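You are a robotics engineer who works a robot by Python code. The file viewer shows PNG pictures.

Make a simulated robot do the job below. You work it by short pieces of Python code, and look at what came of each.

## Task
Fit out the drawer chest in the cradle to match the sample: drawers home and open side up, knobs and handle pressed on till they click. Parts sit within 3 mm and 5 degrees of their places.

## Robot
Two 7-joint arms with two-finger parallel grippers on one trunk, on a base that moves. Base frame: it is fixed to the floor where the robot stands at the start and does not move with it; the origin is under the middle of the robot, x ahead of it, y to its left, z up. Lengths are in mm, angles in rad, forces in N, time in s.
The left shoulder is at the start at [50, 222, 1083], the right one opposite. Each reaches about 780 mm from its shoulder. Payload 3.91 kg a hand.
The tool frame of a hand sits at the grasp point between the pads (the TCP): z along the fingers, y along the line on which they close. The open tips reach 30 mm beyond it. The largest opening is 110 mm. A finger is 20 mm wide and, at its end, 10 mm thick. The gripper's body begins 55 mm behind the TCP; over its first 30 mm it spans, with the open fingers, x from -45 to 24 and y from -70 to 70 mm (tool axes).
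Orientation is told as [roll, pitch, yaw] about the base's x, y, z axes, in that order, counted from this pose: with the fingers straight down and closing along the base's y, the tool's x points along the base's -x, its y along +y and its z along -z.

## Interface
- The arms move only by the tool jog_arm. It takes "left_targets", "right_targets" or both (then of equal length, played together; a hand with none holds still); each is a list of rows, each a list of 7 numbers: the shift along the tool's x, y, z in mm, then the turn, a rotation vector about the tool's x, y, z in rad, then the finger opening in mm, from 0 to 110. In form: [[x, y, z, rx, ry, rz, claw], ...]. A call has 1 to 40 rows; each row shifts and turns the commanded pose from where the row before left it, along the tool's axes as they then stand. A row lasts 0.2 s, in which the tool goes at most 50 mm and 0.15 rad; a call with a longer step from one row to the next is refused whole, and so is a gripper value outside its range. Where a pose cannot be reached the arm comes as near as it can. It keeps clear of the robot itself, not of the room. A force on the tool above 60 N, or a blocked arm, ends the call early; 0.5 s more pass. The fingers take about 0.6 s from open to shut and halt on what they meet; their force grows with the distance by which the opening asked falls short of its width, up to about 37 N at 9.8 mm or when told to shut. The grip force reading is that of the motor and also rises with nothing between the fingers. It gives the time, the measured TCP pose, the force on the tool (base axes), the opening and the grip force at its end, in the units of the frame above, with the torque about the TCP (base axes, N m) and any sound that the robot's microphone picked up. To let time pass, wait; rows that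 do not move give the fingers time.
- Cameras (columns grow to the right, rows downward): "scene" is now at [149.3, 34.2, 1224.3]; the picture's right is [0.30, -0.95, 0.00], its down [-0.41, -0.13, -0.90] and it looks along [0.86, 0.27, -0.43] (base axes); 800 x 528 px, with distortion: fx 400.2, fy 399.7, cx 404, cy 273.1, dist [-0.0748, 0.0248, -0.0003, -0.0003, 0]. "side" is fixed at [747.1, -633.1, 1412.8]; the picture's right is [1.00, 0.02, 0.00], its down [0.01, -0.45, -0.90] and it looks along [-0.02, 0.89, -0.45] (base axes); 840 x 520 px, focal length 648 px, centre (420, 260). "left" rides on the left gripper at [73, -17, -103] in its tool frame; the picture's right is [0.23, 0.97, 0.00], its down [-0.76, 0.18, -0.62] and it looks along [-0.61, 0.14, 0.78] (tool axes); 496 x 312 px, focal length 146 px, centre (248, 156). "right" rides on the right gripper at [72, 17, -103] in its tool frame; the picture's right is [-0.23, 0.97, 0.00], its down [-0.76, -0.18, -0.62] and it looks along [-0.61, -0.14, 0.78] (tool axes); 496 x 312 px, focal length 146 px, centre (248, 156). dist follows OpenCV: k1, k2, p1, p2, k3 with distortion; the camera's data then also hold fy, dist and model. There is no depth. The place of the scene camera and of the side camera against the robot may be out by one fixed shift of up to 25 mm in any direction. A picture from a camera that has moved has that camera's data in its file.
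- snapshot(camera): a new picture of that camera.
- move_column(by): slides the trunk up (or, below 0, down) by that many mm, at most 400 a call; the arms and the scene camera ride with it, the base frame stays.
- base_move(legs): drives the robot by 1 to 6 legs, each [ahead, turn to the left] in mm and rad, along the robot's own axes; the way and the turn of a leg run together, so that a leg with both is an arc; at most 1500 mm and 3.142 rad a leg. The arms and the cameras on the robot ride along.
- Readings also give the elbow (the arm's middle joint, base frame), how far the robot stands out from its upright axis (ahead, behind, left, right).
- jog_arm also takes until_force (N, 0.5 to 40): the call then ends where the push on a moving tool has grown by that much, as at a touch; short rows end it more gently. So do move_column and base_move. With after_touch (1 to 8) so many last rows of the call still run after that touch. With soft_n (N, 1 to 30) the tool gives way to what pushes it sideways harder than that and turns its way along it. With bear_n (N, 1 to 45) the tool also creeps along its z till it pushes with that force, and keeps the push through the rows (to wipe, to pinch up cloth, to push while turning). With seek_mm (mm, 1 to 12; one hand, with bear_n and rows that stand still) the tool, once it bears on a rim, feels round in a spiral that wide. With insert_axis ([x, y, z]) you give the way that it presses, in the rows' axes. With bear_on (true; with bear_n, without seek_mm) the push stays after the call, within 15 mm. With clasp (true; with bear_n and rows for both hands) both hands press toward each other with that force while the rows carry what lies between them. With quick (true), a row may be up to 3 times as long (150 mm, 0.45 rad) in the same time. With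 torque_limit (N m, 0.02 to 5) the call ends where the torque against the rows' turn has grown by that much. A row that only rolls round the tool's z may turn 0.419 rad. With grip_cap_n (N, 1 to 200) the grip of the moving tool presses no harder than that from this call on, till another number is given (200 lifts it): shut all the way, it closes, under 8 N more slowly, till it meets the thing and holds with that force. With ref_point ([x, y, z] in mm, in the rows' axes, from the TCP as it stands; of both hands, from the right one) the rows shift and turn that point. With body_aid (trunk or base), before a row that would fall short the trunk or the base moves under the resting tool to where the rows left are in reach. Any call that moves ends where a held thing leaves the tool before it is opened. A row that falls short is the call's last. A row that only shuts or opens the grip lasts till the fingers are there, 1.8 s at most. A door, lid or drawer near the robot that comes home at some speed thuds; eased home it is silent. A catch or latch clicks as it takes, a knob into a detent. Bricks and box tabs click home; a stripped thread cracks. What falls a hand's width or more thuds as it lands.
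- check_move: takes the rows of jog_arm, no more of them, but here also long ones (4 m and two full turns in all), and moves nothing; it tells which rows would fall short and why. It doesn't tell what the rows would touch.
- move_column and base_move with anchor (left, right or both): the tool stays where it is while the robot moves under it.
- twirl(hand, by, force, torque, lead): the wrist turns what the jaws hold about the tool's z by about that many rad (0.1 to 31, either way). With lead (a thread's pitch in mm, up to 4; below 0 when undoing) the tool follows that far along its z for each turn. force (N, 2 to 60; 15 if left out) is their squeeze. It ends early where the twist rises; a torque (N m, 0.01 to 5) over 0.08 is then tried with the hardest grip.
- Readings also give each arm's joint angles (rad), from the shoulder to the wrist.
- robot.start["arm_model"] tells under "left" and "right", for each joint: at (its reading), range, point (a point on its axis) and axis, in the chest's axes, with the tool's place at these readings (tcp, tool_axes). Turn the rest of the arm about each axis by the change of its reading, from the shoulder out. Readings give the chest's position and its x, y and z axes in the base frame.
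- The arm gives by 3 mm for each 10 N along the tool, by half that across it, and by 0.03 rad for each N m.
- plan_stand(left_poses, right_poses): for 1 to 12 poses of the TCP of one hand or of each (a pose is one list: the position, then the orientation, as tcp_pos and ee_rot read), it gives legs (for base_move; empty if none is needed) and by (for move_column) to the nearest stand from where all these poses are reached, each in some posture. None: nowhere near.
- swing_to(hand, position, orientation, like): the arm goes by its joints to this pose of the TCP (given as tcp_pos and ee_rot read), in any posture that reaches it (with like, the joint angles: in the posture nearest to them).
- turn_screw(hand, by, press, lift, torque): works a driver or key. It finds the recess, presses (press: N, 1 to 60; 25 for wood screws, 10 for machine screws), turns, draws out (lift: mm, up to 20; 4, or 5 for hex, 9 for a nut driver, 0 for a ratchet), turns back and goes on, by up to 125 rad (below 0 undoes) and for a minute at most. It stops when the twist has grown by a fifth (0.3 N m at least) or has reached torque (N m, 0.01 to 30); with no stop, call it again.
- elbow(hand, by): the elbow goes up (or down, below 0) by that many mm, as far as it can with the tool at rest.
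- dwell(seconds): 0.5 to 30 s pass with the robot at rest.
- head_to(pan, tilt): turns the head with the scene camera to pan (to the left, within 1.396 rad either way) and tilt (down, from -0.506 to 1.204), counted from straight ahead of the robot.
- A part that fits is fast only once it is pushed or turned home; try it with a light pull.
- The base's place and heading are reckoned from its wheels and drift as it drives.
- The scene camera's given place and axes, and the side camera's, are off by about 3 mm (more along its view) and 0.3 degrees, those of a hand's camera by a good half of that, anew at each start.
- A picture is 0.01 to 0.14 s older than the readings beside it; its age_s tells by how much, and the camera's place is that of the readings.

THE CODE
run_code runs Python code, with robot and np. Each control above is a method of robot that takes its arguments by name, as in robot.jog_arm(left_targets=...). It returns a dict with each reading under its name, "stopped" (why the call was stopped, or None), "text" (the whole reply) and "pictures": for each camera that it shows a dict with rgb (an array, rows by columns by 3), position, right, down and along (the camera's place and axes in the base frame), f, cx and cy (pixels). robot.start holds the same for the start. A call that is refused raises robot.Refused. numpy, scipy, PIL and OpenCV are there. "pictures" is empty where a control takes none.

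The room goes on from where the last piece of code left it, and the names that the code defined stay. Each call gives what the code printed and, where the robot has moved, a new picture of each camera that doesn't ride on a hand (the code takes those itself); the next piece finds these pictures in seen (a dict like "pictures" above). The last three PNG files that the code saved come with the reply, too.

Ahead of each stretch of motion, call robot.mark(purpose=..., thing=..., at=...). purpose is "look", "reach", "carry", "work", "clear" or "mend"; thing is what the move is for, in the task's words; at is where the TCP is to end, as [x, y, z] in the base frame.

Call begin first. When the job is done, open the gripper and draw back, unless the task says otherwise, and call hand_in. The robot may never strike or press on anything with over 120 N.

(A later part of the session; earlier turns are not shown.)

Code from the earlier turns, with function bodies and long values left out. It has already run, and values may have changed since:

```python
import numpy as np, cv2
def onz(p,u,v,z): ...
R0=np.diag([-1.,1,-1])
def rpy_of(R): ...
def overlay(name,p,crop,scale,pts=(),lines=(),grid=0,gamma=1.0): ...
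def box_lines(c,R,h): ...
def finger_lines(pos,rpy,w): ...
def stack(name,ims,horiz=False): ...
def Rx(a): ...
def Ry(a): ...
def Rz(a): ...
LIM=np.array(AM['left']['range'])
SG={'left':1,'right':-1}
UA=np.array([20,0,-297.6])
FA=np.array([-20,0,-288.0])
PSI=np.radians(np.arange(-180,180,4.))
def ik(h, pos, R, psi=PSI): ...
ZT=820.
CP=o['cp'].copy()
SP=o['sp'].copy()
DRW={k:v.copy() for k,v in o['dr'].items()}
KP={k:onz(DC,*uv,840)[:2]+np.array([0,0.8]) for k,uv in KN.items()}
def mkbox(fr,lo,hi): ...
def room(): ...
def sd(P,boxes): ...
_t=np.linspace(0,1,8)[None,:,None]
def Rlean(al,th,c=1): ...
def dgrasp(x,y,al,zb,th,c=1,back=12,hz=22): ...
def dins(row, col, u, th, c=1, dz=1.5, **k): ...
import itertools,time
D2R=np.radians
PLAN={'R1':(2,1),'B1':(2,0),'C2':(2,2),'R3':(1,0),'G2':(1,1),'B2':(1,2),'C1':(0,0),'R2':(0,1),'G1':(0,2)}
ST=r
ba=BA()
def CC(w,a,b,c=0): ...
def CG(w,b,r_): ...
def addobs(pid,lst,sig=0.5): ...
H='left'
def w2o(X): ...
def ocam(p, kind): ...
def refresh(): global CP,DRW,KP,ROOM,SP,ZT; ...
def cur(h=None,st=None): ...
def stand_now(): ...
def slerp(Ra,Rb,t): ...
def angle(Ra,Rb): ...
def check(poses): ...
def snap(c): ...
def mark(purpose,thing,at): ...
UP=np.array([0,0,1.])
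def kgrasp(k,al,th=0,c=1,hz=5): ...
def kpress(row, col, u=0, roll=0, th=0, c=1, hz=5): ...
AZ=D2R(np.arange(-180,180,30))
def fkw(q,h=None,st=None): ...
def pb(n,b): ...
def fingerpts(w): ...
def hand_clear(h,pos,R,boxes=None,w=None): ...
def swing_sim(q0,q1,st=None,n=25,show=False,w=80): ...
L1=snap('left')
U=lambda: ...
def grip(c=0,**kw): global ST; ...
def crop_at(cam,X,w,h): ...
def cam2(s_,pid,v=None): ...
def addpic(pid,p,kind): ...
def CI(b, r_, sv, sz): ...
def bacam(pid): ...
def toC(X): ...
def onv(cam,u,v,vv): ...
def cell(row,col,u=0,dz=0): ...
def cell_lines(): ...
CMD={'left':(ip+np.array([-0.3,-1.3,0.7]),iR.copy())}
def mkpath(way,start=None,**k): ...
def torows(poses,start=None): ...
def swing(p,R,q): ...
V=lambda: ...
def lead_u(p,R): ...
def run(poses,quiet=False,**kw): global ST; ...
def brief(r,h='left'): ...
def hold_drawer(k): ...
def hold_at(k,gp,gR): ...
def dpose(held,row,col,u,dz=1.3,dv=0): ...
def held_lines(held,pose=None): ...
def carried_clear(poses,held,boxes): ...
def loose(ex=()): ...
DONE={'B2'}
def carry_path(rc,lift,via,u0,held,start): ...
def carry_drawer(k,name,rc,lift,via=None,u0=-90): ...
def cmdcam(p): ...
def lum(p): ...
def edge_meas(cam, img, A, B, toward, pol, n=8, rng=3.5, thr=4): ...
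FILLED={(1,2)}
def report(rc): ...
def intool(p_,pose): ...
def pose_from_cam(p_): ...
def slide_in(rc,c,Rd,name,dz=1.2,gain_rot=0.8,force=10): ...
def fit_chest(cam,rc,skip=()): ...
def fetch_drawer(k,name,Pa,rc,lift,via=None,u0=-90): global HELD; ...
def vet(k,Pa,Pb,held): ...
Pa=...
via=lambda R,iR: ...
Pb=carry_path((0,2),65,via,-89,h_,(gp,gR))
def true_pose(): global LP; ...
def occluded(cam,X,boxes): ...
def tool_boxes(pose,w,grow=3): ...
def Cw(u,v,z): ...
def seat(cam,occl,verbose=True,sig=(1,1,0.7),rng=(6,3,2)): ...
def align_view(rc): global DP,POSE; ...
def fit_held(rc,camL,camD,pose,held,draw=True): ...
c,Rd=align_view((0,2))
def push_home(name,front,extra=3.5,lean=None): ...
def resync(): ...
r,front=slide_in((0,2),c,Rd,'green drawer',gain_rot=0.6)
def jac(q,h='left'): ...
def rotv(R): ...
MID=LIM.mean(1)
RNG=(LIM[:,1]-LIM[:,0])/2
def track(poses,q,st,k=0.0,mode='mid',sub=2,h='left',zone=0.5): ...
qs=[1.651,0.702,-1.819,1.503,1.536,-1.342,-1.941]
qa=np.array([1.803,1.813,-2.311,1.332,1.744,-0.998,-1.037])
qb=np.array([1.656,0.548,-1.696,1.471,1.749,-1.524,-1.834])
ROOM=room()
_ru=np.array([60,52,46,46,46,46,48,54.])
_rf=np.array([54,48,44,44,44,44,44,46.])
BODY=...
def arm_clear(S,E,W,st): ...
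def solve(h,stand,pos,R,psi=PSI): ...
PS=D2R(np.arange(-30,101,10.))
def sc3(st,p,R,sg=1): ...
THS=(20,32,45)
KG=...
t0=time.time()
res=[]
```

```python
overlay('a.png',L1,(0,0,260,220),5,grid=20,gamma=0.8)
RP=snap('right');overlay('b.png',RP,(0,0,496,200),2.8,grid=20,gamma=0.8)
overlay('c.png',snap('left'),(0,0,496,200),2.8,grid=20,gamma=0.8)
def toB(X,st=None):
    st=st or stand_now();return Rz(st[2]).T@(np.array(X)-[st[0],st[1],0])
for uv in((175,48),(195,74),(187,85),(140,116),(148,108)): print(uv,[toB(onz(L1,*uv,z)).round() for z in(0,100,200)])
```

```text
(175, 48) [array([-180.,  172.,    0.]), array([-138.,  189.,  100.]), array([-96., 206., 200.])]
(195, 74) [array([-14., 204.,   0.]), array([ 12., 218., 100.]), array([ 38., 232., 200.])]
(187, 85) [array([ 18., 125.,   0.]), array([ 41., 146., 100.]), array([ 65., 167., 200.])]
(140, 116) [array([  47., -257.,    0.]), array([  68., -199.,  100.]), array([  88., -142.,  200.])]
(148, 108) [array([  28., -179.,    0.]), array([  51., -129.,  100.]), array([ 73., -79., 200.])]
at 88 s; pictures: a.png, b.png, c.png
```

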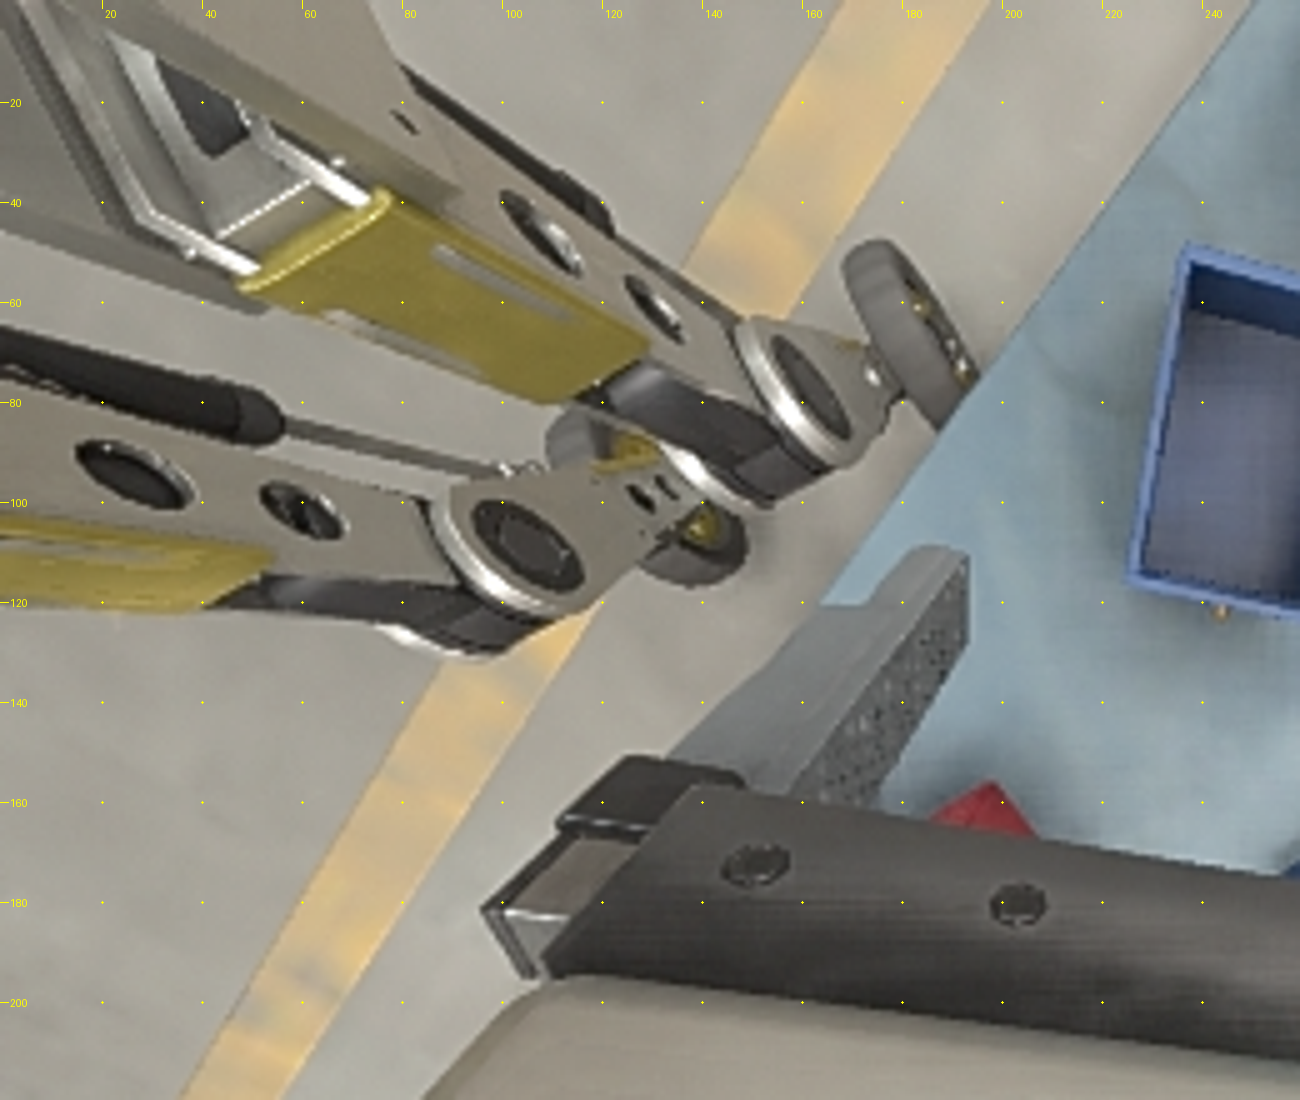

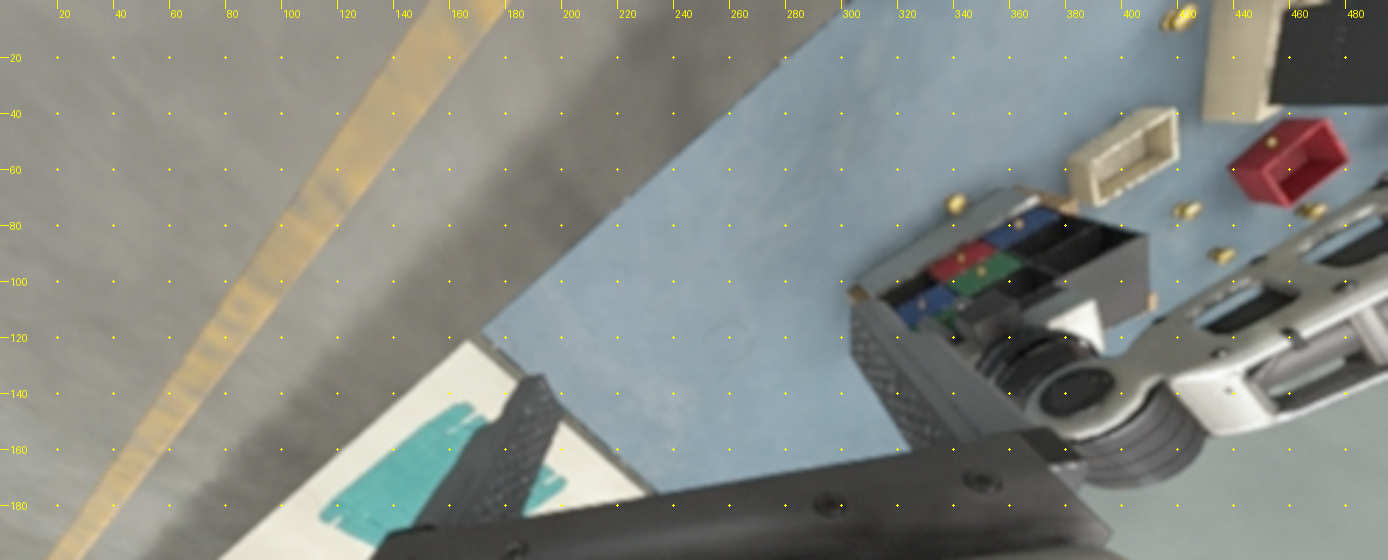

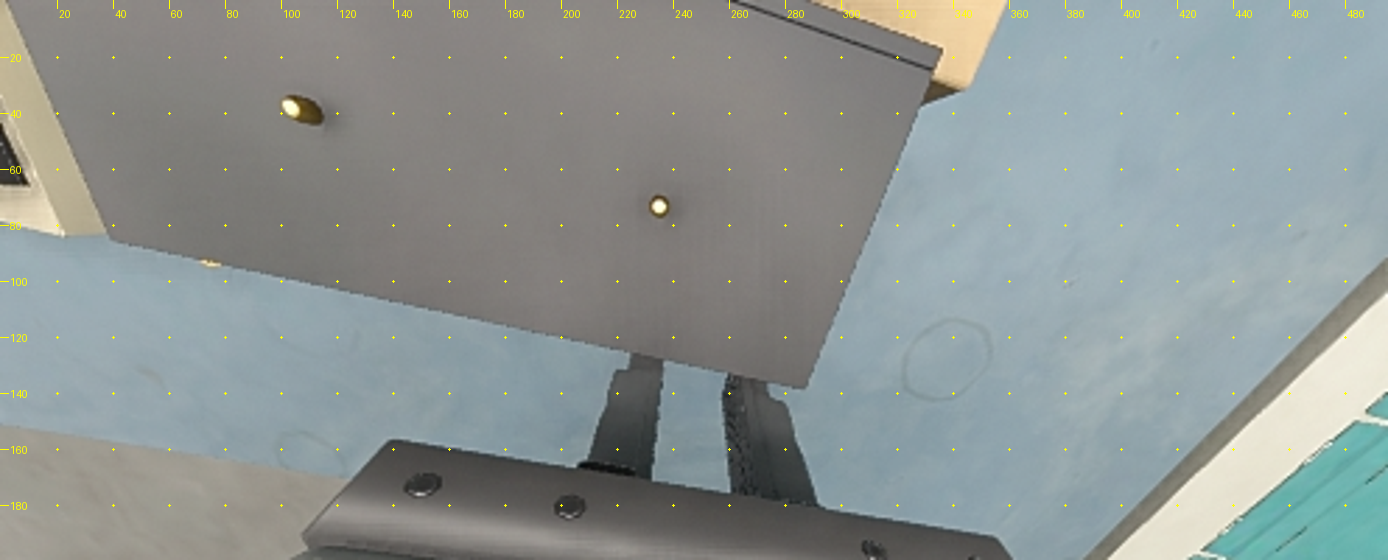

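```python
stB=(268,300,D2R(-65),1224)
def lq(name,st,p,R,psis=range(-30,100,15),sg=None,mincl=15):
    Q,P,m,cl,E=solve('left',st,p,R,D2R(np.array(psis,float)));print(name,'hand',round(hand_clear('left',p,R)))
    for i in np.argsort(P):
        if m[i]>0.15 and cl[i]>mincl and(sg is None or Q[i,5]*sg>0): print('    psi %d m %.2f cl %d'%(round(np.degrees(P[i])),m[i],cl[i]),np.round(Q[i],2).tolist(),E[i].round())
for k,th in(('C2',22),('C1',0),('R2',-5),('R3',6)):
    lq(k,stB,*dgrasp(*DRW[k],ZT,D2R(th),-1,12,20));lq('  ins',stB,*dins(*PLAN[k],-60,D2R(th),-1),psis=(45,60,75,90))
```

```text
C2 hand 42
    psi 45 m 0.18 cl 30 [1.71, 1.31, -2.39, 1.53, 1.31, -0.58, -2.39] [ 786.  387. 1222.]
    psi 45 m 0.18 cl 30 [1.71, 1.31, -2.39, 1.53, -1.83, 0.58, 0.75] [ 786.  387. 1222.]
    psi 60 m 0.52 cl 21 [0.94, 1.38, -1.44, 1.53, 1.2, -0.75, -2.48] [ 779.  413. 1181.]
    psi 60 m 0.92 cl 21 [0.94, 1.38, -1.44, 1.53, -1.94, 0.75, 0.66] [ 779.  413. 1181.]
  ins hand 28
    psi 60 m 0.34 cl 91 [1.73, 0.33, -2.23, 1.3, -1.61, 1.21, 2.08] [ 684.  124. 1258.]
    psi 60 m 0.34 cl 91 [1.73, 0.33, -2.23, 1.3, 1.53, -1.21, -1.06] [ 684.  124. 1258.]
    psi 75 m 0.60 cl 97 [1.59, 0.41, -1.96, 1.3, -1.81, 1.37, 2.06] [ 700.  136. 1221.]
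    psi 75 m 0.60 cl 97 [1.59, 0.41, -1.96, 1.3, 1.33, -1.37, -1.09] [ 700.  136. 1221.]
    psi 90 m 0.49 cl 98 [1.42, 0.44, -1.69, 1.3, 1.13, -1.52, -1.14] [ 706.  147. 1181.]
    psi 90 m 0.49 cl 98 [1.42, 0.44, -1.69, 1.3, -2.01, 1.52, 2.0] [ 706.  147. 1181.]
C1 hand 26
    psi 15 m 0.21 cl 34 [-0.95, 2.26, -0.05, 1.87, -1.3, 0.44, 0.04] [ 769.  297. 1318.]
    psi 30 m 0.19 cl 34 [-0.96, 2.05, 0.12, 1.87, -1.51, 0.65, 0.1] [ 782.  345. 1288.]
    psi 60 m 0.65 cl 15 [1.26, 1.43, -1.8, 1.87, -1.79, 1.07, 0.06] [ 779.  421. 1201.]
  ins hand 65
    psi 60 m 0.16 cl 127 [-0.99, 2.32, 0.8, 1.77, 1.91, -1.2, -1.32] [ 757.  267. 1330.]
    psi 60 m 0.23 cl 127 [2.15, 0.82, -2.34, 1.77, 1.91, -1.2, -1.32] [ 757.  267. 1330.]
    psi 60 m 0.16 cl 127 [-0.99, 2.32, 0.8, 1.77, -1.23, 1.2, 1.82] [ 757.  267. 1330.]
    psi 60 m 0.23 cl 127 [2.15, 0.82, -2.34, 1.77, -1.23, 1.2, 1.82] [ 757.  267. 1330.]
    psi 75 m 0.60 cl 135 [1.89, 0.93, -1.97, 1.77, -1.41, 1.4, 1.88] [ 775.  276. 1278.]
    psi 75 m 0.60 cl 135 [1.89, 0.93, -1.97, 1.77, 1.73, -1.4, -1.26] [ 775.  276. 1278.]
    psi 90 m 0.40 cl 105 [1.56, 0.96, -1.52, 1.77, -1.57, 1.61, 1.89] [ 780.  278. 1222.]
    psi 90 m 0.40 cl 105 [1.56, 0.96, -1.52, 1.77, 1.57, -1.61, -1.25] [ 780.  278. 1222.]
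R2 hand 40
    psi -15 m 0.22 cl 56 [-0.93, 2.22, -0.51, 1.52, 0.05, 0.49, 0.47] [ 773.  316. 1313.]
    psi 0 m 0.18 cl 56 [-0.78, 2.06, -0.45, 1.52, 2.68, -0.53, -2.31] [ 777.  365. 1306.]
    psi 0 m 0.37 cl 56 [-0.78, 2.06, -0.45, 1.52, -0.46, 0.53, 0.84] [ 777.  365. 1306.]
    psi 15 m 0.56 cl 56 [-0.59, 1.9, -0.43, 1.52, 2.28, -0.65, -2.04] [ 775.  410. 1288.]
    psi 15 m 0.56 cl 56 [-0.59, 1.9, -0.43, 1.52, -0.86, 0.65, 1.1] [ 775.  410. 1288.]
    psi 30 m 0.82 cl 53 [-0.25, 1.75, -0.57, 1.52, 1.98, -0.8, -1.9] [ 769.  449. 1260.]
    psi 30 m 0.82 cl 53 [-0.25, 1.75, -0.57, 1.52, -1.16, 0.8, 1.24] [ 769.  449. 1260.]
    psi 45 m 0.82 cl 47 [1.13, 1.65, -1.75, 1.52, 1.75, -0.98, -1.83] [ 758.  480. 1223.]
    psi 45 m 0.82 cl 47 [1.13, 1.65, -1.75, 1.52, -1.39, 0.98, 1.31] [ 758.  480. 1223.]
    psi 60 m 0.22 cl 30 [-0.94, 1.37, 0.52, 1.52, 1.55, -1.16, -1.81] [ 744.  500. 1180.]
    psi 60 m 0.22 cl 30 [-0.94, 1.37, 0.52, 1.52, -1.59, 1.16, 1.33] [ 744.  500. 1180.]
  ins hand 60
    psi 60 m 0.33 cl 116 [2.0, 0.66, -2.23, 1.46, -1.08, 1.24, 1.67] [ 741.  215. 1315.]
    psi 60 m 0.33 cl 116 [2.0, 0.66, -2.23, 1.46, 2.06, -1.24, -1.47] [ 741.  215. 1315.]
    psi 75 m 0.60 cl 123 [1.81, 0.74, -1.91, 1.46, -1.29, 1.4, 1.74] [ 756.  222. 1271.]
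    psi 75 m 0.60 cl 123 [1.81, 0.74, -1.91, 1.46, 1.85, -1.4, -1.4] [ 756.  222. 1271.]
    psi 90 m 0.43 cl 121 [1.57, 0.77, -1.55, 1.46, -1.49, 1.58, 1.77] [ 762.  224. 1225.]
    psi 90 m 0.43 cl 121 [1.57, 0.77, -1.55, 1.46, 1.65, -1.58, -1.37] [ 762.  224. 1225.]
R3 hand 72
    psi -30 m 0.16 cl 80 [2.15, 1.04, 2.41, 1.31, 0.2, 0.55, 1.28] [ 782.  348. 1288.]
    psi -30 m 0.16 cl 80 [-0.99, 2.1, -0.73, 1.31, 0.2, 0.55, 1.28] [ 782.  348. 1288.]
    psi -15 m 0.39 cl 79 [-0.76, 1.98, -0.73, 1.31, -0.27, 0.55, 1.59] [ 778.  390. 1291.]
    psi -15 m 0.15 cl 79 [2.38, 1.16, 2.41, 1.31, -0.27, 0.55, 1.59] [ 778.  390. 1291.]
    psi 0 m 0.41 cl 77 [-0.44, 1.87, -0.81, 1.31, 2.45, -0.63, -1.29] [ 771.  431. 1284.]
    psi 0 m 0.70 cl 77 [-0.44, 1.87, -0.81, 1.31, -0.69, 0.63, 1.85] [ 771.  431. 1284.]
    psi 0 m 0.24 cl 77 [2.7, 1.27, 2.33, 1.31, 2.45, -0.63, -1.29] [ 771.  431. 1284.]
    psi 0 m 0.24 cl 77 [2.7, 1.27, 2.33, 1.31, -0.69, 0.63, 1.85] [ 771.  431. 1284.]
    psi 15 m 0.79 cl 73 [0.08, 1.78, -1.11, 1.31, -1.03, 0.75, 2.01] [ 760.  468. 1268.]
    psi 15 m 0.75 cl 73 [0.08, 1.78, -1.11, 1.31, 2.11, -0.75, -1.13] [ 760.  468. 1268.]
    psi 30 m 0.82 cl 65 [0.91, 1.75, -1.72, 1.31, 1.85, -0.9, -1.04] [ 747.  499. 1242.]
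    psi 30 m 0.82 cl 65 [0.91, 1.75, -1.72, 1.31, -1.29, 0.9, 2.1] [ 747.  499. 1242.]
    psi 45 m 0.36 cl 55 [1.62, 1.81, -2.2, 1.31, -1.52, 1.06, 2.13] [ 733.  522. 1210.]
    psi 45 m 0.36 cl 55 [1.62, 1.81, -2.2, 1.31, 1.62, -1.06, -1.01] [ 733.  522. 1210.]
    psi 60 m 0.18 cl 45 [2.02, 1.92, -2.38, 1.31, 1.42, -1.22, -1.02] [ 717.  535. 1172.]
    psi 60 m 0.18 cl 45 [2.02, 1.92, -2.38, 1.31, -1.72, 1.22, 2.12] [ 717.  535. 1172.]
    psi 75 m 0.30 cl 28 [-0.85, 1.11, 0.72, 1.31, 1.23, -1.38, -1.06] [ 703.  537. 1133.]
    psi 75 m 0.30 cl 28 [-0.85, 1.11, 0.72, 1.31, -1.92, 1.38, 2.08] [ 703.  537. 1133.]
  ins hand 36
    psi 60 m 0.24 cl 116 [2.03, 0.79, -2.32, 1.82, 1.7, -1.14, -1.16] [ 758.  249. 1309.]
    psi 60 m 0.24 cl 116 [2.03, 0.79, -2.32, 1.82, -1.45, 1.14, 1.98] [ 758.  249. 1309.]
    psi 75 m 0.60 cl 116 [1.77, 0.9, -1.97, 1.82, -1.61, 1.35, 1.99] [ 775.  263. 1256.]
    psi 75 m 0.60 cl 116 [1.77, 0.9, -1.97, 1.82, 1.54, -1.35, -1.15] [ 775.  263. 1256.]
    psi 90 m 0.45 cl 84 [1.44, 0.94, -1.54, 1.82, -1.76, 1.56, 1.97] [ 778.  272. 1200.]
    psi 90 m 0.45 cl 84 [1.44, 0.94, -1.54, 1.82, 1.38, -1.56, -1.17] [ 778.  272. 1200.]
at 88 s; pictures: none, as the robot has not moved
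```

```python
p,R=CMD[H];stA=stand_now()
Pr=mkpath([(p-70*U()+10*UP,R,50,40),(p-110*U()+70*UP+40*V(),R,74)]);qr=track(Pr,ST['left_joint angles'],stA)[-1][0];print(np.round(qr,2).tolist(),fkw(qr,st=stB)[0])
def swing_eval(q0,q1,st,n=25,w=74):
    q0=np.array(q0);q1=np.array(q1);F=[fkw(q0+(q1-q0)*t,st=st) for t in np.linspace(0,1,n)];a,b=F[0][0],F[-1][0];P=np.array([f[0] for f in F])
    t=np.clip((P-a)@(b-a)/((b-a)@(b-a)),0,1);dev=np.linalg.norm(P-a-t[:,None]*(b-a),axis=1).max()
    cl=min(arm_clear(S,E[None],W,st)[0] for p,R,S,E,W in F);hc=min(hand_clear(H,f[0],f[1],w=w) for f in F)
    return dev,min(a[2],b[2])-P[:,2].min(),cl,hc,np.linalg.norm(np.diff(P,axis=0),axis=1).sum(),sum(angle(x[1],y[1]) for x,y in zip(F,F[1:]))
for k,th in(('C2',22),('C1',0),('R2',-5),('R3',6)):
    gp,gR=dgrasp(*DRW[k],ZT,D2R(th),-1,12,20);out=[]
    for hz in(100,170,230):
        Q,P,m,cl,E=solve('left',stB,gp+hz*UP,gR,D2R(np.arange(-30,91,10.)))
        for q,ps,mm in zip(Q,P,m):
            if q[5]>0 and mm>0.3:
                e=swing_eval(qr,q,stB)
                if e[2]>25 and e[3]>25: out.append((e[0],hz,round(np.degrees(ps)),np.round(e,1).tolist(),np.round(q,2).tolist()))
    print(k);[print('   ',x[1:]) for x in sorted(out)[:4]]
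```

```text
[1.87, 0.74, -1.68, 1.92, 1.67, -1.58, -1.58] [ 593.6  -19.8 1111.6]
C2
    (230, 60, [186.0, 1.2, 57.8, 42.8, 594.2, 3.5], [-0.11, 1.9, -0.02, 1.71, -1.45, 1.05, 0.51])
    (230, 70, [203.2, 1.9, 48.8, 50.9, 628.6, 3.7], [-0.14, 1.77, 0.12, 1.71, -1.56, 1.19, 0.52])
    (230, 80, [212.2, 1.2, 27.5, 51.9, 660.3, 3.9], [-0.44, 1.65, 0.54, 1.71, -1.67, 1.32, 0.52])
    (230, 90, [255.1, 0.0, 69.8, 45.1, 747.0, 3.9], [0.75, 1.49, -0.54, 1.71, -1.78, 1.45, 0.5])
C1
    (230, 40, [196.1, 0.0, 76.8, 29.2, 566.9, 3.6], [-0.04, 2.26, -0.22, 2.0, -0.99, 1.1, -0.21])
    (230, 50, [201.8, 0.1, 73.1, 49.6, 586.9, 3.7], [0.01, 2.12, -0.16, 2.0, -1.11, 1.23, -0.13])
    (230, 60, [206.7, 1.2, 68.3, 55.9, 616.4, 3.9], [0.05, 1.98, -0.1, 2.0, -1.22, 1.37, -0.07])
    (230, 70, [211.9, 1.8, 61.7, 52.4, 653.7, 4.0], [0.07, 1.83, -0.02, 2.0, -1.31, 1.51, -0.03])
R2
    (230, 50, [230.2, 10.9, 84.5, 40.1, 711.1, 3.6], [0.47, 2.06, -0.73, 1.66, -1.06, 1.37, 1.27])
    (170, 60, [233.3, 3.1, 91.4, 25.1, 745.2, 3.7], [0.85, 1.89, -1.06, 1.69, -1.29, 1.39, 1.34])
    (230, 60, [240.1, 7.7, 89.1, 46.7, 742.7, 3.8], [0.68, 1.97, -0.8, 1.66, -1.19, 1.49, 1.32])
    (170, 70, [246.3, 0.0, 105.3, 33.6, 786.1, 3.8], [1.26, 1.84, -1.34, 1.69, -1.41, 1.52, 1.37])
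R3
    (170, 50, [264.9, 19.0, 95.3, 37.9, 884.3, 4.0], [0.89, 2.03, -1.26, 1.48, -1.34, 1.35, 2.1])
    (230, 50, [267.3, 29.9, 93.6, 40.8, 881.0, 4.1], [0.75, 2.1, -1.06, 1.45, -1.26, 1.45, 2.06])
    (100, 50, [269.2, 6.6, 90.7, 26.1, 903.5, 3.9], [1.13, 1.94, -1.57, 1.45, -1.45, 1.24, 2.13])
    (170, 60, [276.4, 9.1, 103.5, 53.6, 914.7, 4.2], [1.15, 2.0, -1.37, 1.48, -1.47, 1.46, 2.12])
at 88 s; pictures: none, as the robot has not moved
```

```python
ROOM_A=dict(ROOM);QA=ST['left_joint angles']
mark('clear','green drawer',Pr[-1][0]);run(Pr)
x0,y0,h0=ST['robot x, y, heading'];print(x0,y0,h0)
tx,ty,thd=265.5,300,D2R(-65)-0.006
chord=np.hypot(tx-x0,ty-y0);dirn=np.arctan2(ty-y0,tx-x0)-np.pi;arc=0.25
legs=[[0,float(dirn-arc/2-h0)],[float(-chord*(arc/2)/np.sin(arc/2)),arc],[0,float(thd-dirn-arc/2)]];print(legs)
mark('reach','cream drawer',[594,-20,1112])
r=robot.base_move(legs=legs);ST=r;print(r['text'])
```

```text
t 89.3 | tcp_pos [613.7, -75.9, 1111.3] | force [0.0, -0.6, 0.8] | grip_width 74.0 | joint angles [1.878, 0.733, -1.681, 1.916, 1.677, -1.587, -1.576] | elbow [581.7, 210.7, 1289.0]
   reading-cmd [ 0.4  0.4 -0.1] 0.003
155.5 -35.2 -0.451
[[0, -1.561885746070319], [-353.7079231544846, 0.25], [0, 0.6224217322740051]]
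t: 97.2
left_tcp_pos: [602.3, -26.8, 1111.4]
left_ee_rot: [-0.004, 0.135, 2.391]
left_force: [0.2, -1.3, -0.3]
left_ft_torque: [-0.01, -0.01, 0.0]
left_grip_width: 74.0
left_grasp_force: 0.0
left_joint angles: [1.876, 0.733, -1.679, 1.915, 1.677, -1.588, -1.574]
left_elbow: [765.9, 215.3, 1289.8]
right_tcp_pos: [388.0, -91.1, 1314.3]
right_ee_rot: [-0.001, 0.001, -1.152]
right_force: [0.7, 0.0, 0.4]
right_ft_torque: [-0.02, -0.01, 0.04]
right_grip_width: 109.8
right_grasp_force: 0.1
right_joint angles: [2.105, 0.323, -1.351, 1.384, 2.042, -2.016, 1.227]
right_elbow: [129.9, -94.4, 1375.0]
trunk travel left (down, up): [-464.0, 19.0]
robot x, y, heading: [280.5, 299.6, -1.151]
stands out: [500.0, 293.0, 467.0, 366.0]
chest position: [281.2, 299.2, 1221.5]
chest axes: [[0.4089, -0.9126, 0.0], [0.9126, 0.4089, 0.0003], [-0.0003, -0.0001, 1.0]]
head pan, tilt: [0.799, 0.801]
at 97 s; pictures: scene, side
```

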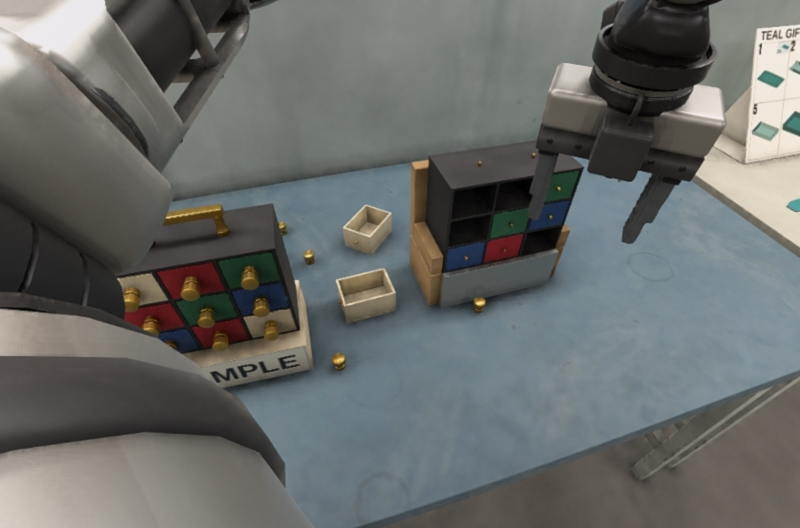

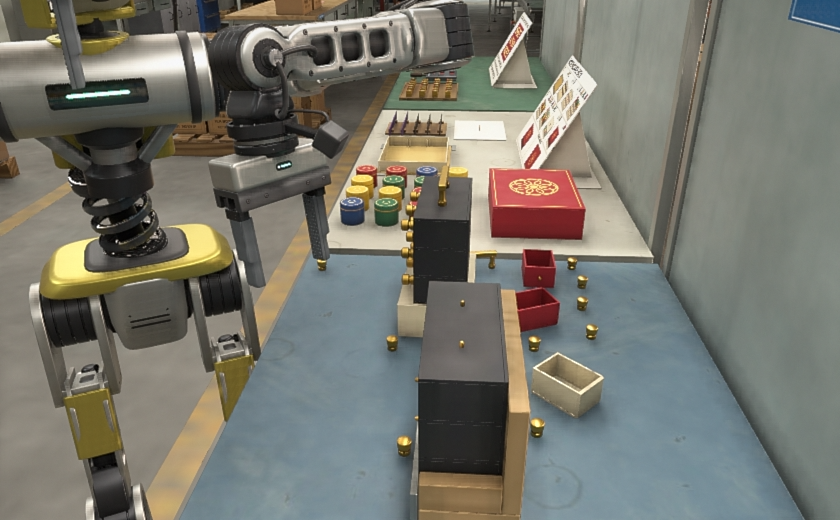

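```python
SB=seen['scene'];DB=seen['side'];STB=ST
ba.add('odo2',ba.v['odo1'],[40,40,60]);STAND=2;ba.pics['SB']=(SB,'scene',2)
overlay('a.png',SB,(400,125,600,325),6.3,grid=10,gamma=0.6)
overlay('b.png',SB,(230,190,420,385),6.3,grid=10,gamma=0.7)
```

```text
at 97 s; pictures: a.png, b.png
```

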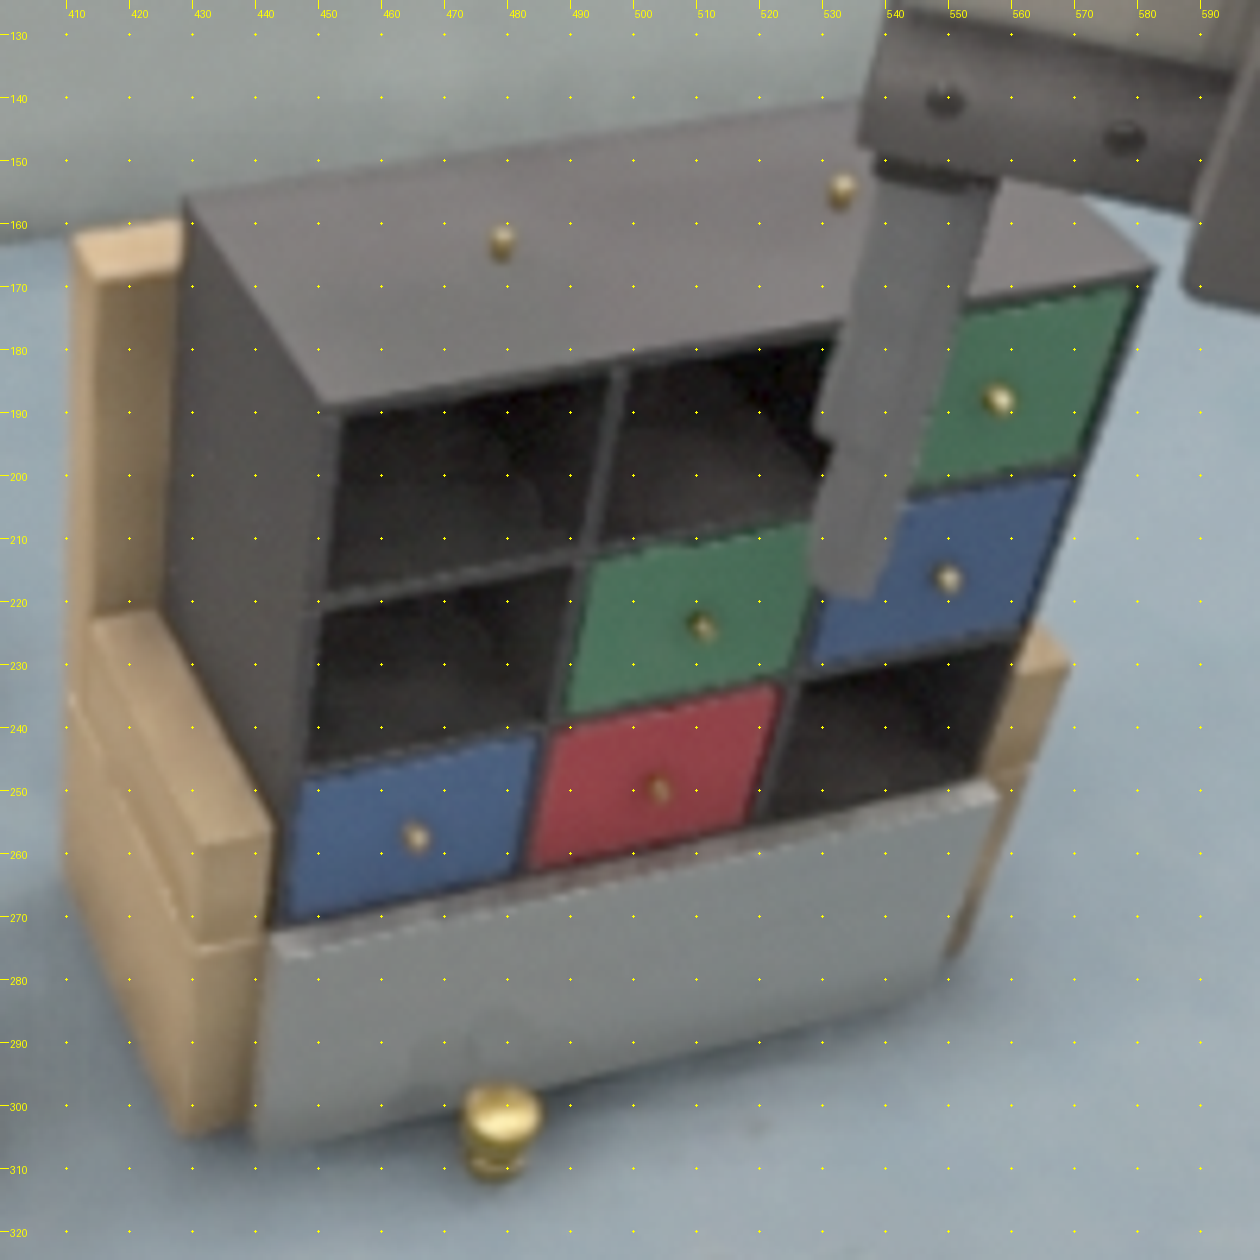

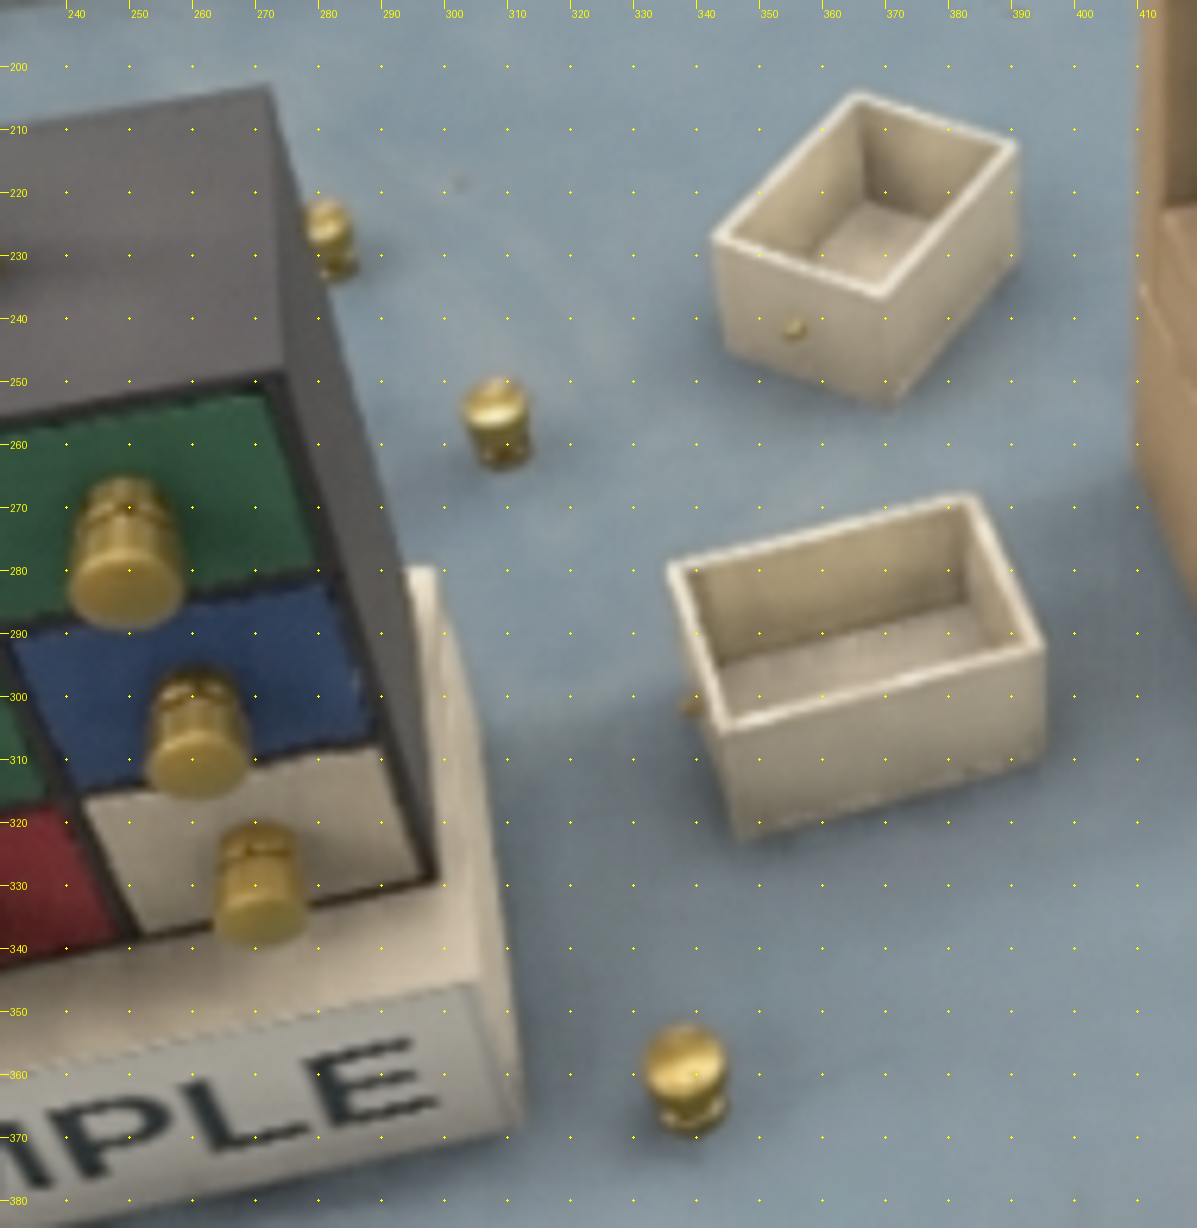

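```python
addobs('SB',[(CC('cp',0,1),(451.2,188.8)),(CC('cp',0,-1),(583.3,167)),(CC('cp',1,1),(429,155.8)),(CG('cp',1,0),(492,212.3)),(CG('cp',1,1),(486,239.5)),(CG('cp',-1,1),(525.3,231.8)),(('free','pinL'),(479.2,163)),(('free','pinR'),(533.2,155)),
 (CC('sp',0,-1),(274.7,248)),(CC('sp',1,-1),(272.3,203)),(CC('sp',0,-1,1),(299,329.7)),(('kn','k3'),(479.3,301)),(('kn','k2'),(338.2,357.7)),(('kn','k8'),(308.3,253.5)),(('kn','k7'),(281.3,224.7))])
ba.solve(['odo2'])
ba.drawer('SB','C1',[(335.3,279),(384,267.5),(395.7,292.5),(343.7,305.7)],[(347,323),(395.3,309.3)]);ba.drawer('SB','C2',[(342.3,227),(365.5,203.7),(391.5,212.3),(369.7,237)],[(345,245.3),(370.7,254.5)])
for k in('L1','L2'): ba.pr['e_'+k]=(np.zeros(6),np.array([.7]*3+[1.5]*3))
ba.solve();ba.show('sh','m_scene','m_left','zt','cp','odo1','odo2')
_refresh=refresh
def refresh():
    _refresh();ROOM['hpins']=mkbox(CP,(38,-44,1030),(46,44,1046))
refresh();print(CP,CP[3],ZT)
CMD[H]=cur();tp=true_pose();print(tp[0]-cur()[0]);CMD[H]=((tp[0]+cur()[0])/2,tp[1])
def model_lines():
    L=box_lines(*mkbox(CP,(0,-95,CP[2]-148),(84,95,CP[2])))+box_lines(*mkbox(SP,(0,-95,SP[2]-148),(84,95,SP[2])))
    for k,v in DRW.items():
        if k not in DONE: L+=box_lines(np.array([v[0],v[1],ZT+21]),Rz(v[2]),np.array([39,28,21.]))
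    return L
LB=LP;overlay('a.png',ocam(LP,'left'),(0,0,400,190),3.4,lines=model_lines(),pts=[np.r_[v,ZT+19] for v in KP.values()],gamma=0.7)
FL=finger_lines(CMD[H][0],rpy_of(CMD[H][1]),74)
stack('b.png',[overlay(None,ocam(SB,'scene'),(510,160,690,260),6,lines=FL,gamma=0.6),overlay(None,ocam(DB,'side'),(200,200,380,300),6,lines=FL,gamma=0.6)])
```

```text
S0 76 rms 0.48 max 2.30; D0 80 rms 0.35 max 1.29; S1 63 rms 0.34 max 1.17; L1 18 rms 0.46 max 1.29; L2 9 rms 0.34 max 0.94; SB 15 rms 0.45 max 1.22; 
S0 76 rms 0.49 max 2.41; D0 80 rms 0.36 max 1.56; S1 63 rms 0.33 max 1.01; L1 18 rms 0.42 max 1.09; L2 9 rms 0.36 max 1.04; SB 27 rms 0.36 max 1.10; 
sh [-0.06 -5.57 -8.08] +- [0.9  1.47 1.27]
m_scene [-0.84  2.91  2.74 -0.46  2.66 -0.61] +- [1.5  1.26 0.87 0.81 1.2  0.92]
m_left [ 0.14  0.72 -0.25 -2.75  1.27  1.53] +- [0.57 0.6  0.63 2.35 1.94 1.84]
zt [818.88] +- [0.51]
cp [ 739.56  -55.56 1036.49  -43.89] +- [0.66 0.49 0.42 2.17]
odo1 [0.65 5.76 9.5 ] +- [0.53 0.21 0.9 ]
odo2 [-11.18   9.69  16.43] +- [1.11 0.57 1.74]
[ 749.7  -66.1 1036.5   -0.1] -0.06031803072349723 818.8781909112679
[-0.8 -1.  -0.1]
at 97 s; pictures: a.png, b.png
```

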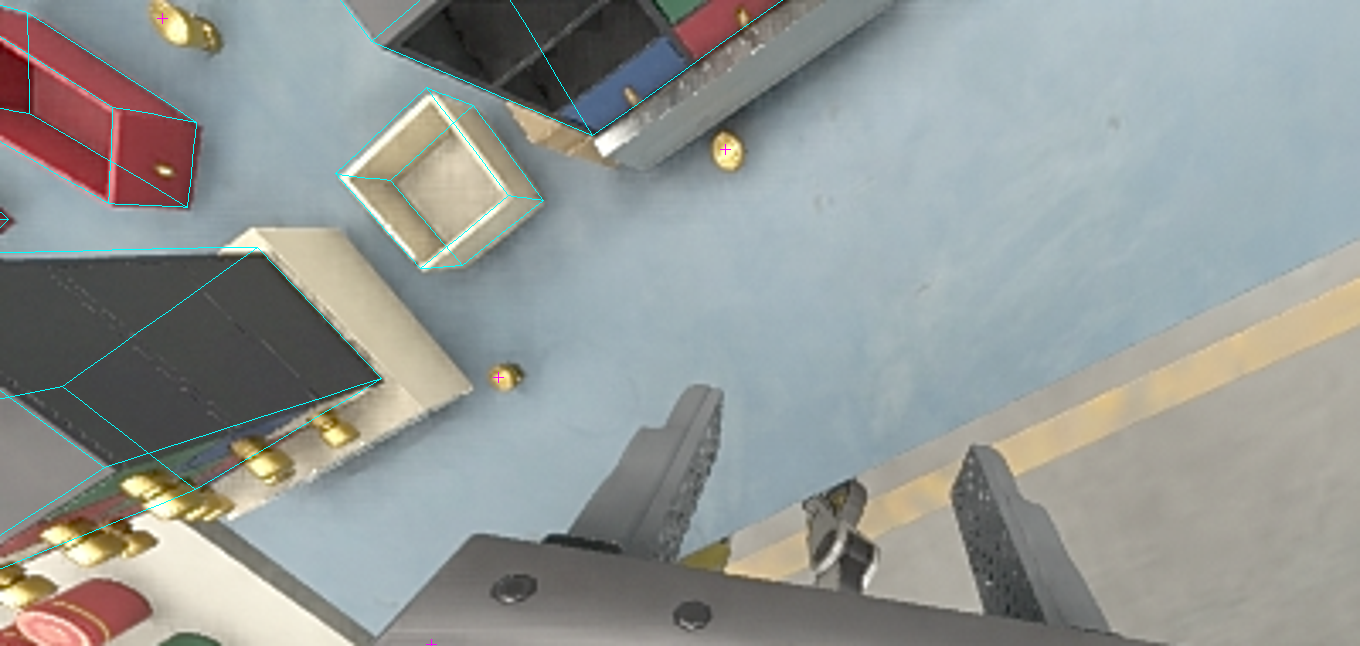

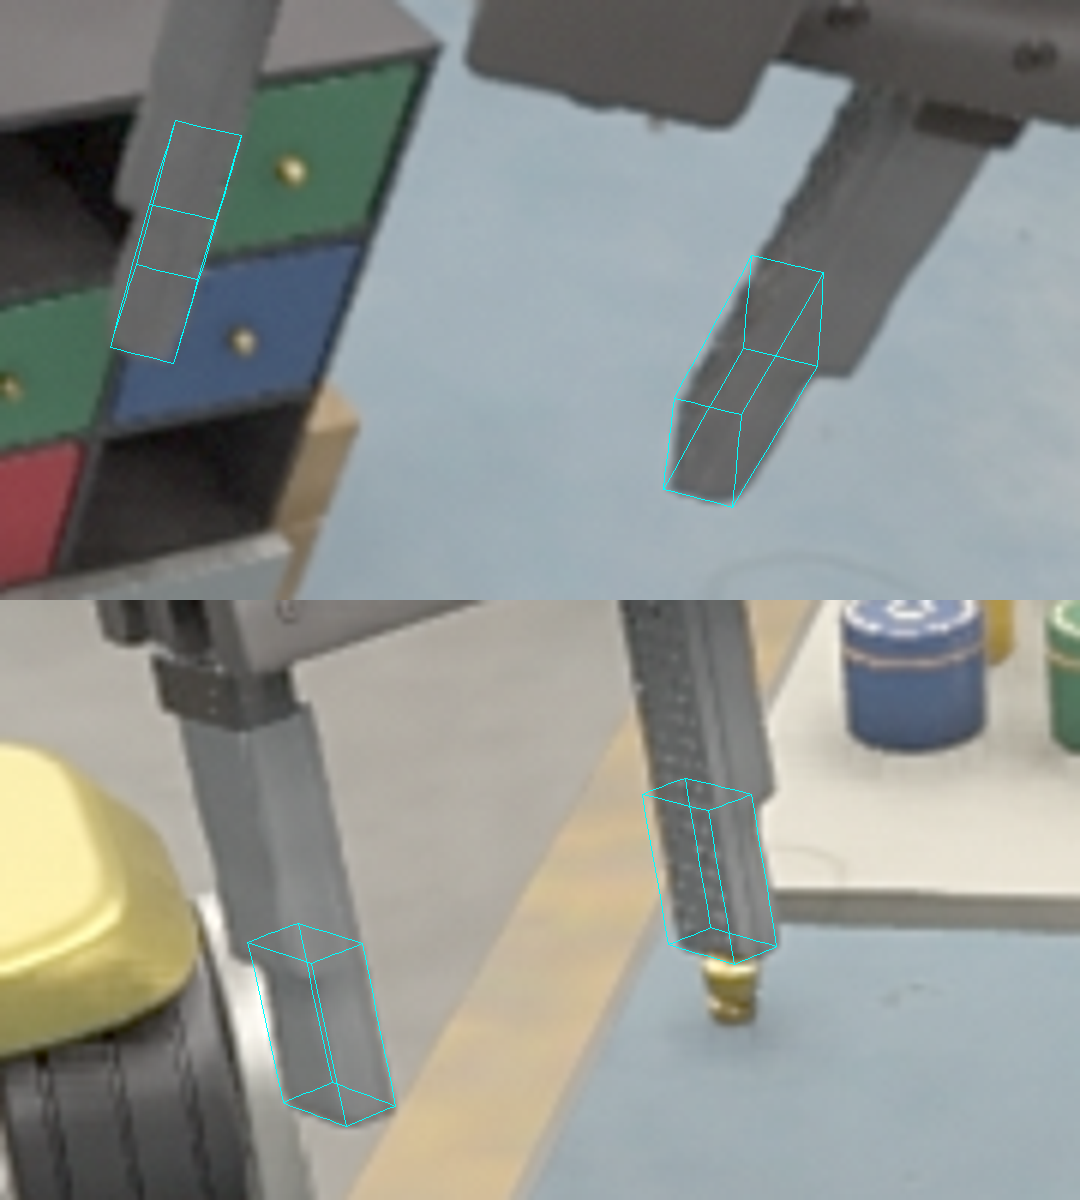

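```python
def evalpath(poses,q0,st=None,held=None,ex=(),w=None,sub=1,detail=False):
    st=st or stand_now();T=track(poses,q0,st,sub=sub);Q=np.array([t[0] for t in T]);err=max(t[1] for t in T)
    m=np.minimum(Q-LIM[:,0],LIM[:,1]-Q).min(1);F=[fkw(q,st=st) for q in Q];cl=np.array([arm_clear(f[2],f[3][None],f[4],st)[0] for f in F])
    bx=loose(ex)+[b for n,b in ROOM.items() if n!='table'];hc=np.array([hand_clear(H,p,R,bx,w=(w if w is not None else c)) for p,R,c in poses])
    dq=np.abs(np.diff(np.r_[[q0],Q],axis=0)).max()
    o_=dict(q=Q[-1],err=err,m=m.min(),arm=cl.min(),hand=hc.min(),dq=dq,n=len(poses),hc=hc,cl=cl,Q=Q,ms=m)
    if held is not None: o_['held']=np.array(carried_clear(poses,held,bx))
    if detail:
        print('rows %d err %.1f margin %.2f (j%d) arm %.0f hand %.0f dq %.2f'%(len(poses),err,m.min(),1+np.minimum(Q-LIM[:,0],LIM[:,1]-Q).min(0).argmin(),cl.min(),hc.min(),dq),'q',np.round(Q[-1],2).tolist())
        print('   arm ',cl.round().astype(int).tolist());print('   hand',hc.round().astype(int).tolist())
        if held is not None: print('   held',o_['held'].tolist())
    return o_
stB=stand_now();q0=ST['left_joint angles'];res=[]
for k,th in(('C2',24),('C1',0)):
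    gp,gR=dgrasp(*DRW[k],ZT,D2R(th),-1,13,19)
    for hz in(150,190,230):
      for off in((0,0),(-30,0),(-30,-30),(20,0)):
        top=gp+hz*UP+np.r_[off,0];Q,P,m,cl,E=solve('left',stB,top,gR,D2R(np.arange(30,91,3.)))
        for q,ps,mm in zip(Q,P,m):
            if q[5]>0 and mm>0.3:
                e=swing_eval(q0,q,stB,n=13)
                if e[0]<197 and e[2]>25 and e[3]>20:
                    Pd=mkpath([(gp+55*UP,gR,74,40),(gp,gR,74)],start=(top,gR,74));ev=evalpath(Pd,q,ex=[k])
                    res.append((k,hz,off,round(np.degrees(ps)),np.round(e).tolist(),np.round(q,2).tolist(),'-> m %.2f arm %.0f hand %.0f'%(ev['m'],ev['arm'],ev['hand']),np.round(ev['q'],2).tolist(),ev['arm']))
for k in('C2','C1'):
    for x in sorted([x for x in res if x[0]==k],key=lambda x:-x[-1])[:8]: print(x[:-1])
```

```text
('C2', 230, (-30, -30), 75, [197.0, 0.0, 33.0, 43.0, 614.0, 4.0], [-0.44, 1.74, 0.48, 1.8, -1.67, 1.23, 0.67], '-> m 0.02 arm 34 hand 20', [-1.13, 1.93, 0.33, 1.56, -1.84, 0.4, 0.91])
('C2', 230, (-30, -30), 72, [194.0, 0.0, 39.0, 43.0, 604.0, 4.0], [-0.35, 1.77, 0.36, 1.8, -1.64, 1.19, 0.67], '-> m 0.02 arm 31 hand 20', [-1.13, 1.95, 0.3, 1.56, -1.83, 0.39, 0.92])
('C2', 230, (-30, 0), 45, [163.0, 0.0, 69.0, 21.0, 543.0, 3.0], [-0.04, 2.12, -0.25, 1.86, -1.34, 0.81, 0.6], '-> m 0.06 arm 31 hand 35', [-1.09, 2.02, 0.18, 1.56, -1.81, 0.31, 0.97])
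('C2', 230, (-30, -30), 48, [152.0, 0.0, 62.0, 22.0, 537.0, 3.0], [-0.21, 2.09, -0.05, 1.8, -1.37, 0.86, 0.65], '-> m 0.06 arm 31 hand 20', [-1.09, 2.02, 0.18, 1.56, -1.81, 0.31, 0.97])
('C2', 230, (0, 0), 48, [165.0, 0.0, 64.0, 21.0, 559.0, 3.0], [-0.08, 2.05, -0.19, 1.74, -1.32, 0.86, 0.5], '-> m 0.06 arm 31 hand 42', [-1.1, 2.02, 0.18, 1.56, -1.81, 0.31, 0.97])
('C2', 230, (20, 0), 51, [168.0, 0.0, 59.0, 22.0, 575.0, 3.0], [-0.13, 2.0, -0.13, 1.65, -1.33, 0.91, 0.43], '-> m 0.05 arm 31 hand 42', [-1.1, 2.01, 0.19, 1.56, -1.81, 0.32, 0.96])
('C2', 230, (-30, -30), 51, [158.0, 0.0, 60.0, 28.0, 543.0, 3.0], [-0.21, 2.05, -0.01, 1.8, -1.41, 0.9, 0.66], '-> m 0.05 arm 30 hand 20', [-1.1, 2.0, 0.21, 1.56, -1.81, 0.33, 0.96])
('C2', 230, (-30, 0), 48, [169.0, 0.0, 67.0, 27.0, 550.0, 3.0], [-0.02, 2.08, -0.23, 1.86, -1.38, 0.85, 0.61], '-> m 0.05 arm 30 hand 35', [-1.11, 2.0, 0.21, 1.56, -1.81, 0.34, 0.95])
('C1', 230, (20, 0), 39, [194.0, 0.0, 74.0, 23.0, 568.0, 4.0], [-0.05, 2.26, -0.24, 1.93, -0.97, 1.11, -0.28], '-> m 0.22 arm 35 hand 27', [-0.93, 2.17, -0.0, 1.87, -1.4, 0.52, 0.07])
('C1', 190, (-30, 0), 39, [192.0, 0.0, 72.0, 23.0, 553.0, 4.0], [-0.1, 2.24, -0.23, 2.13, -1.09, 0.98, -0.07], '-> m 0.22 arm 35 hand 27', [-0.93, 2.12, 0.03, 1.87, -1.44, 0.57, 0.08])
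('C1', 230, (0, 0), 42, [196.0, 0.0, 75.0, 34.0, 570.0, 4.0], [-0.01, 2.23, -0.22, 2.0, -1.01, 1.13, -0.2], '-> m 0.22 arm 35 hand 27', [-0.93, 2.11, 0.04, 1.87, -1.45, 0.58, 0.09])
('C1', 230, (20, 0), 42, [196.0, 0.0, 73.0, 29.0, 573.0, 4.0], [-0.04, 2.21, -0.22, 1.93, -1.01, 1.15, -0.26], '-> m 0.22 arm 35 hand 27', [-0.93, 2.11, 0.04, 1.87, -1.45, 0.58, 0.09])
('C1', 190, (0, 0), 42, [192.0, 0.0, 70.0, 25.0, 560.0, 4.0], [-0.1, 2.17, -0.23, 2.03, -1.11, 1.05, -0.14], '-> m 0.22 arm 35 hand 27', [-0.93, 2.08, 0.07, 1.87, -1.48, 0.61, 0.09])
('C1', 190, (20, 0), 42, [192.0, 0.0, 68.0, 22.0, 565.0, 4.0], [-0.11, 2.15, -0.23, 1.95, -1.1, 1.07, -0.21], '-> m 0.22 arm 35 hand 27', [-0.93, 2.09, 0.06, 1.87, -1.48, 0.61, 0.09])
('C1', 190, (-30, -30), 42, [196.0, 0.0, 67.0, 24.0, 553.0, 4.0], [-0.24, 2.22, -0.05, 2.06, -1.1, 1.02, -0.02], '-> m 0.22 arm 35 hand 27', [-0.93, 2.11, 0.04, 1.87, -1.46, 0.58, 0.09])
('C1', 190, (-30, 0), 42, [192.0, 0.0, 71.0, 29.0, 557.0, 4.0], [-0.08, 2.2, -0.21, 2.13, -1.13, 1.02, -0.04], '-> m 0.22 arm 35 hand 27', [-0.93, 2.08, 0.07, 1.87, -1.48, 0.62, 0.09])
at 97 s; pictures: none, as the robot has not moved
```

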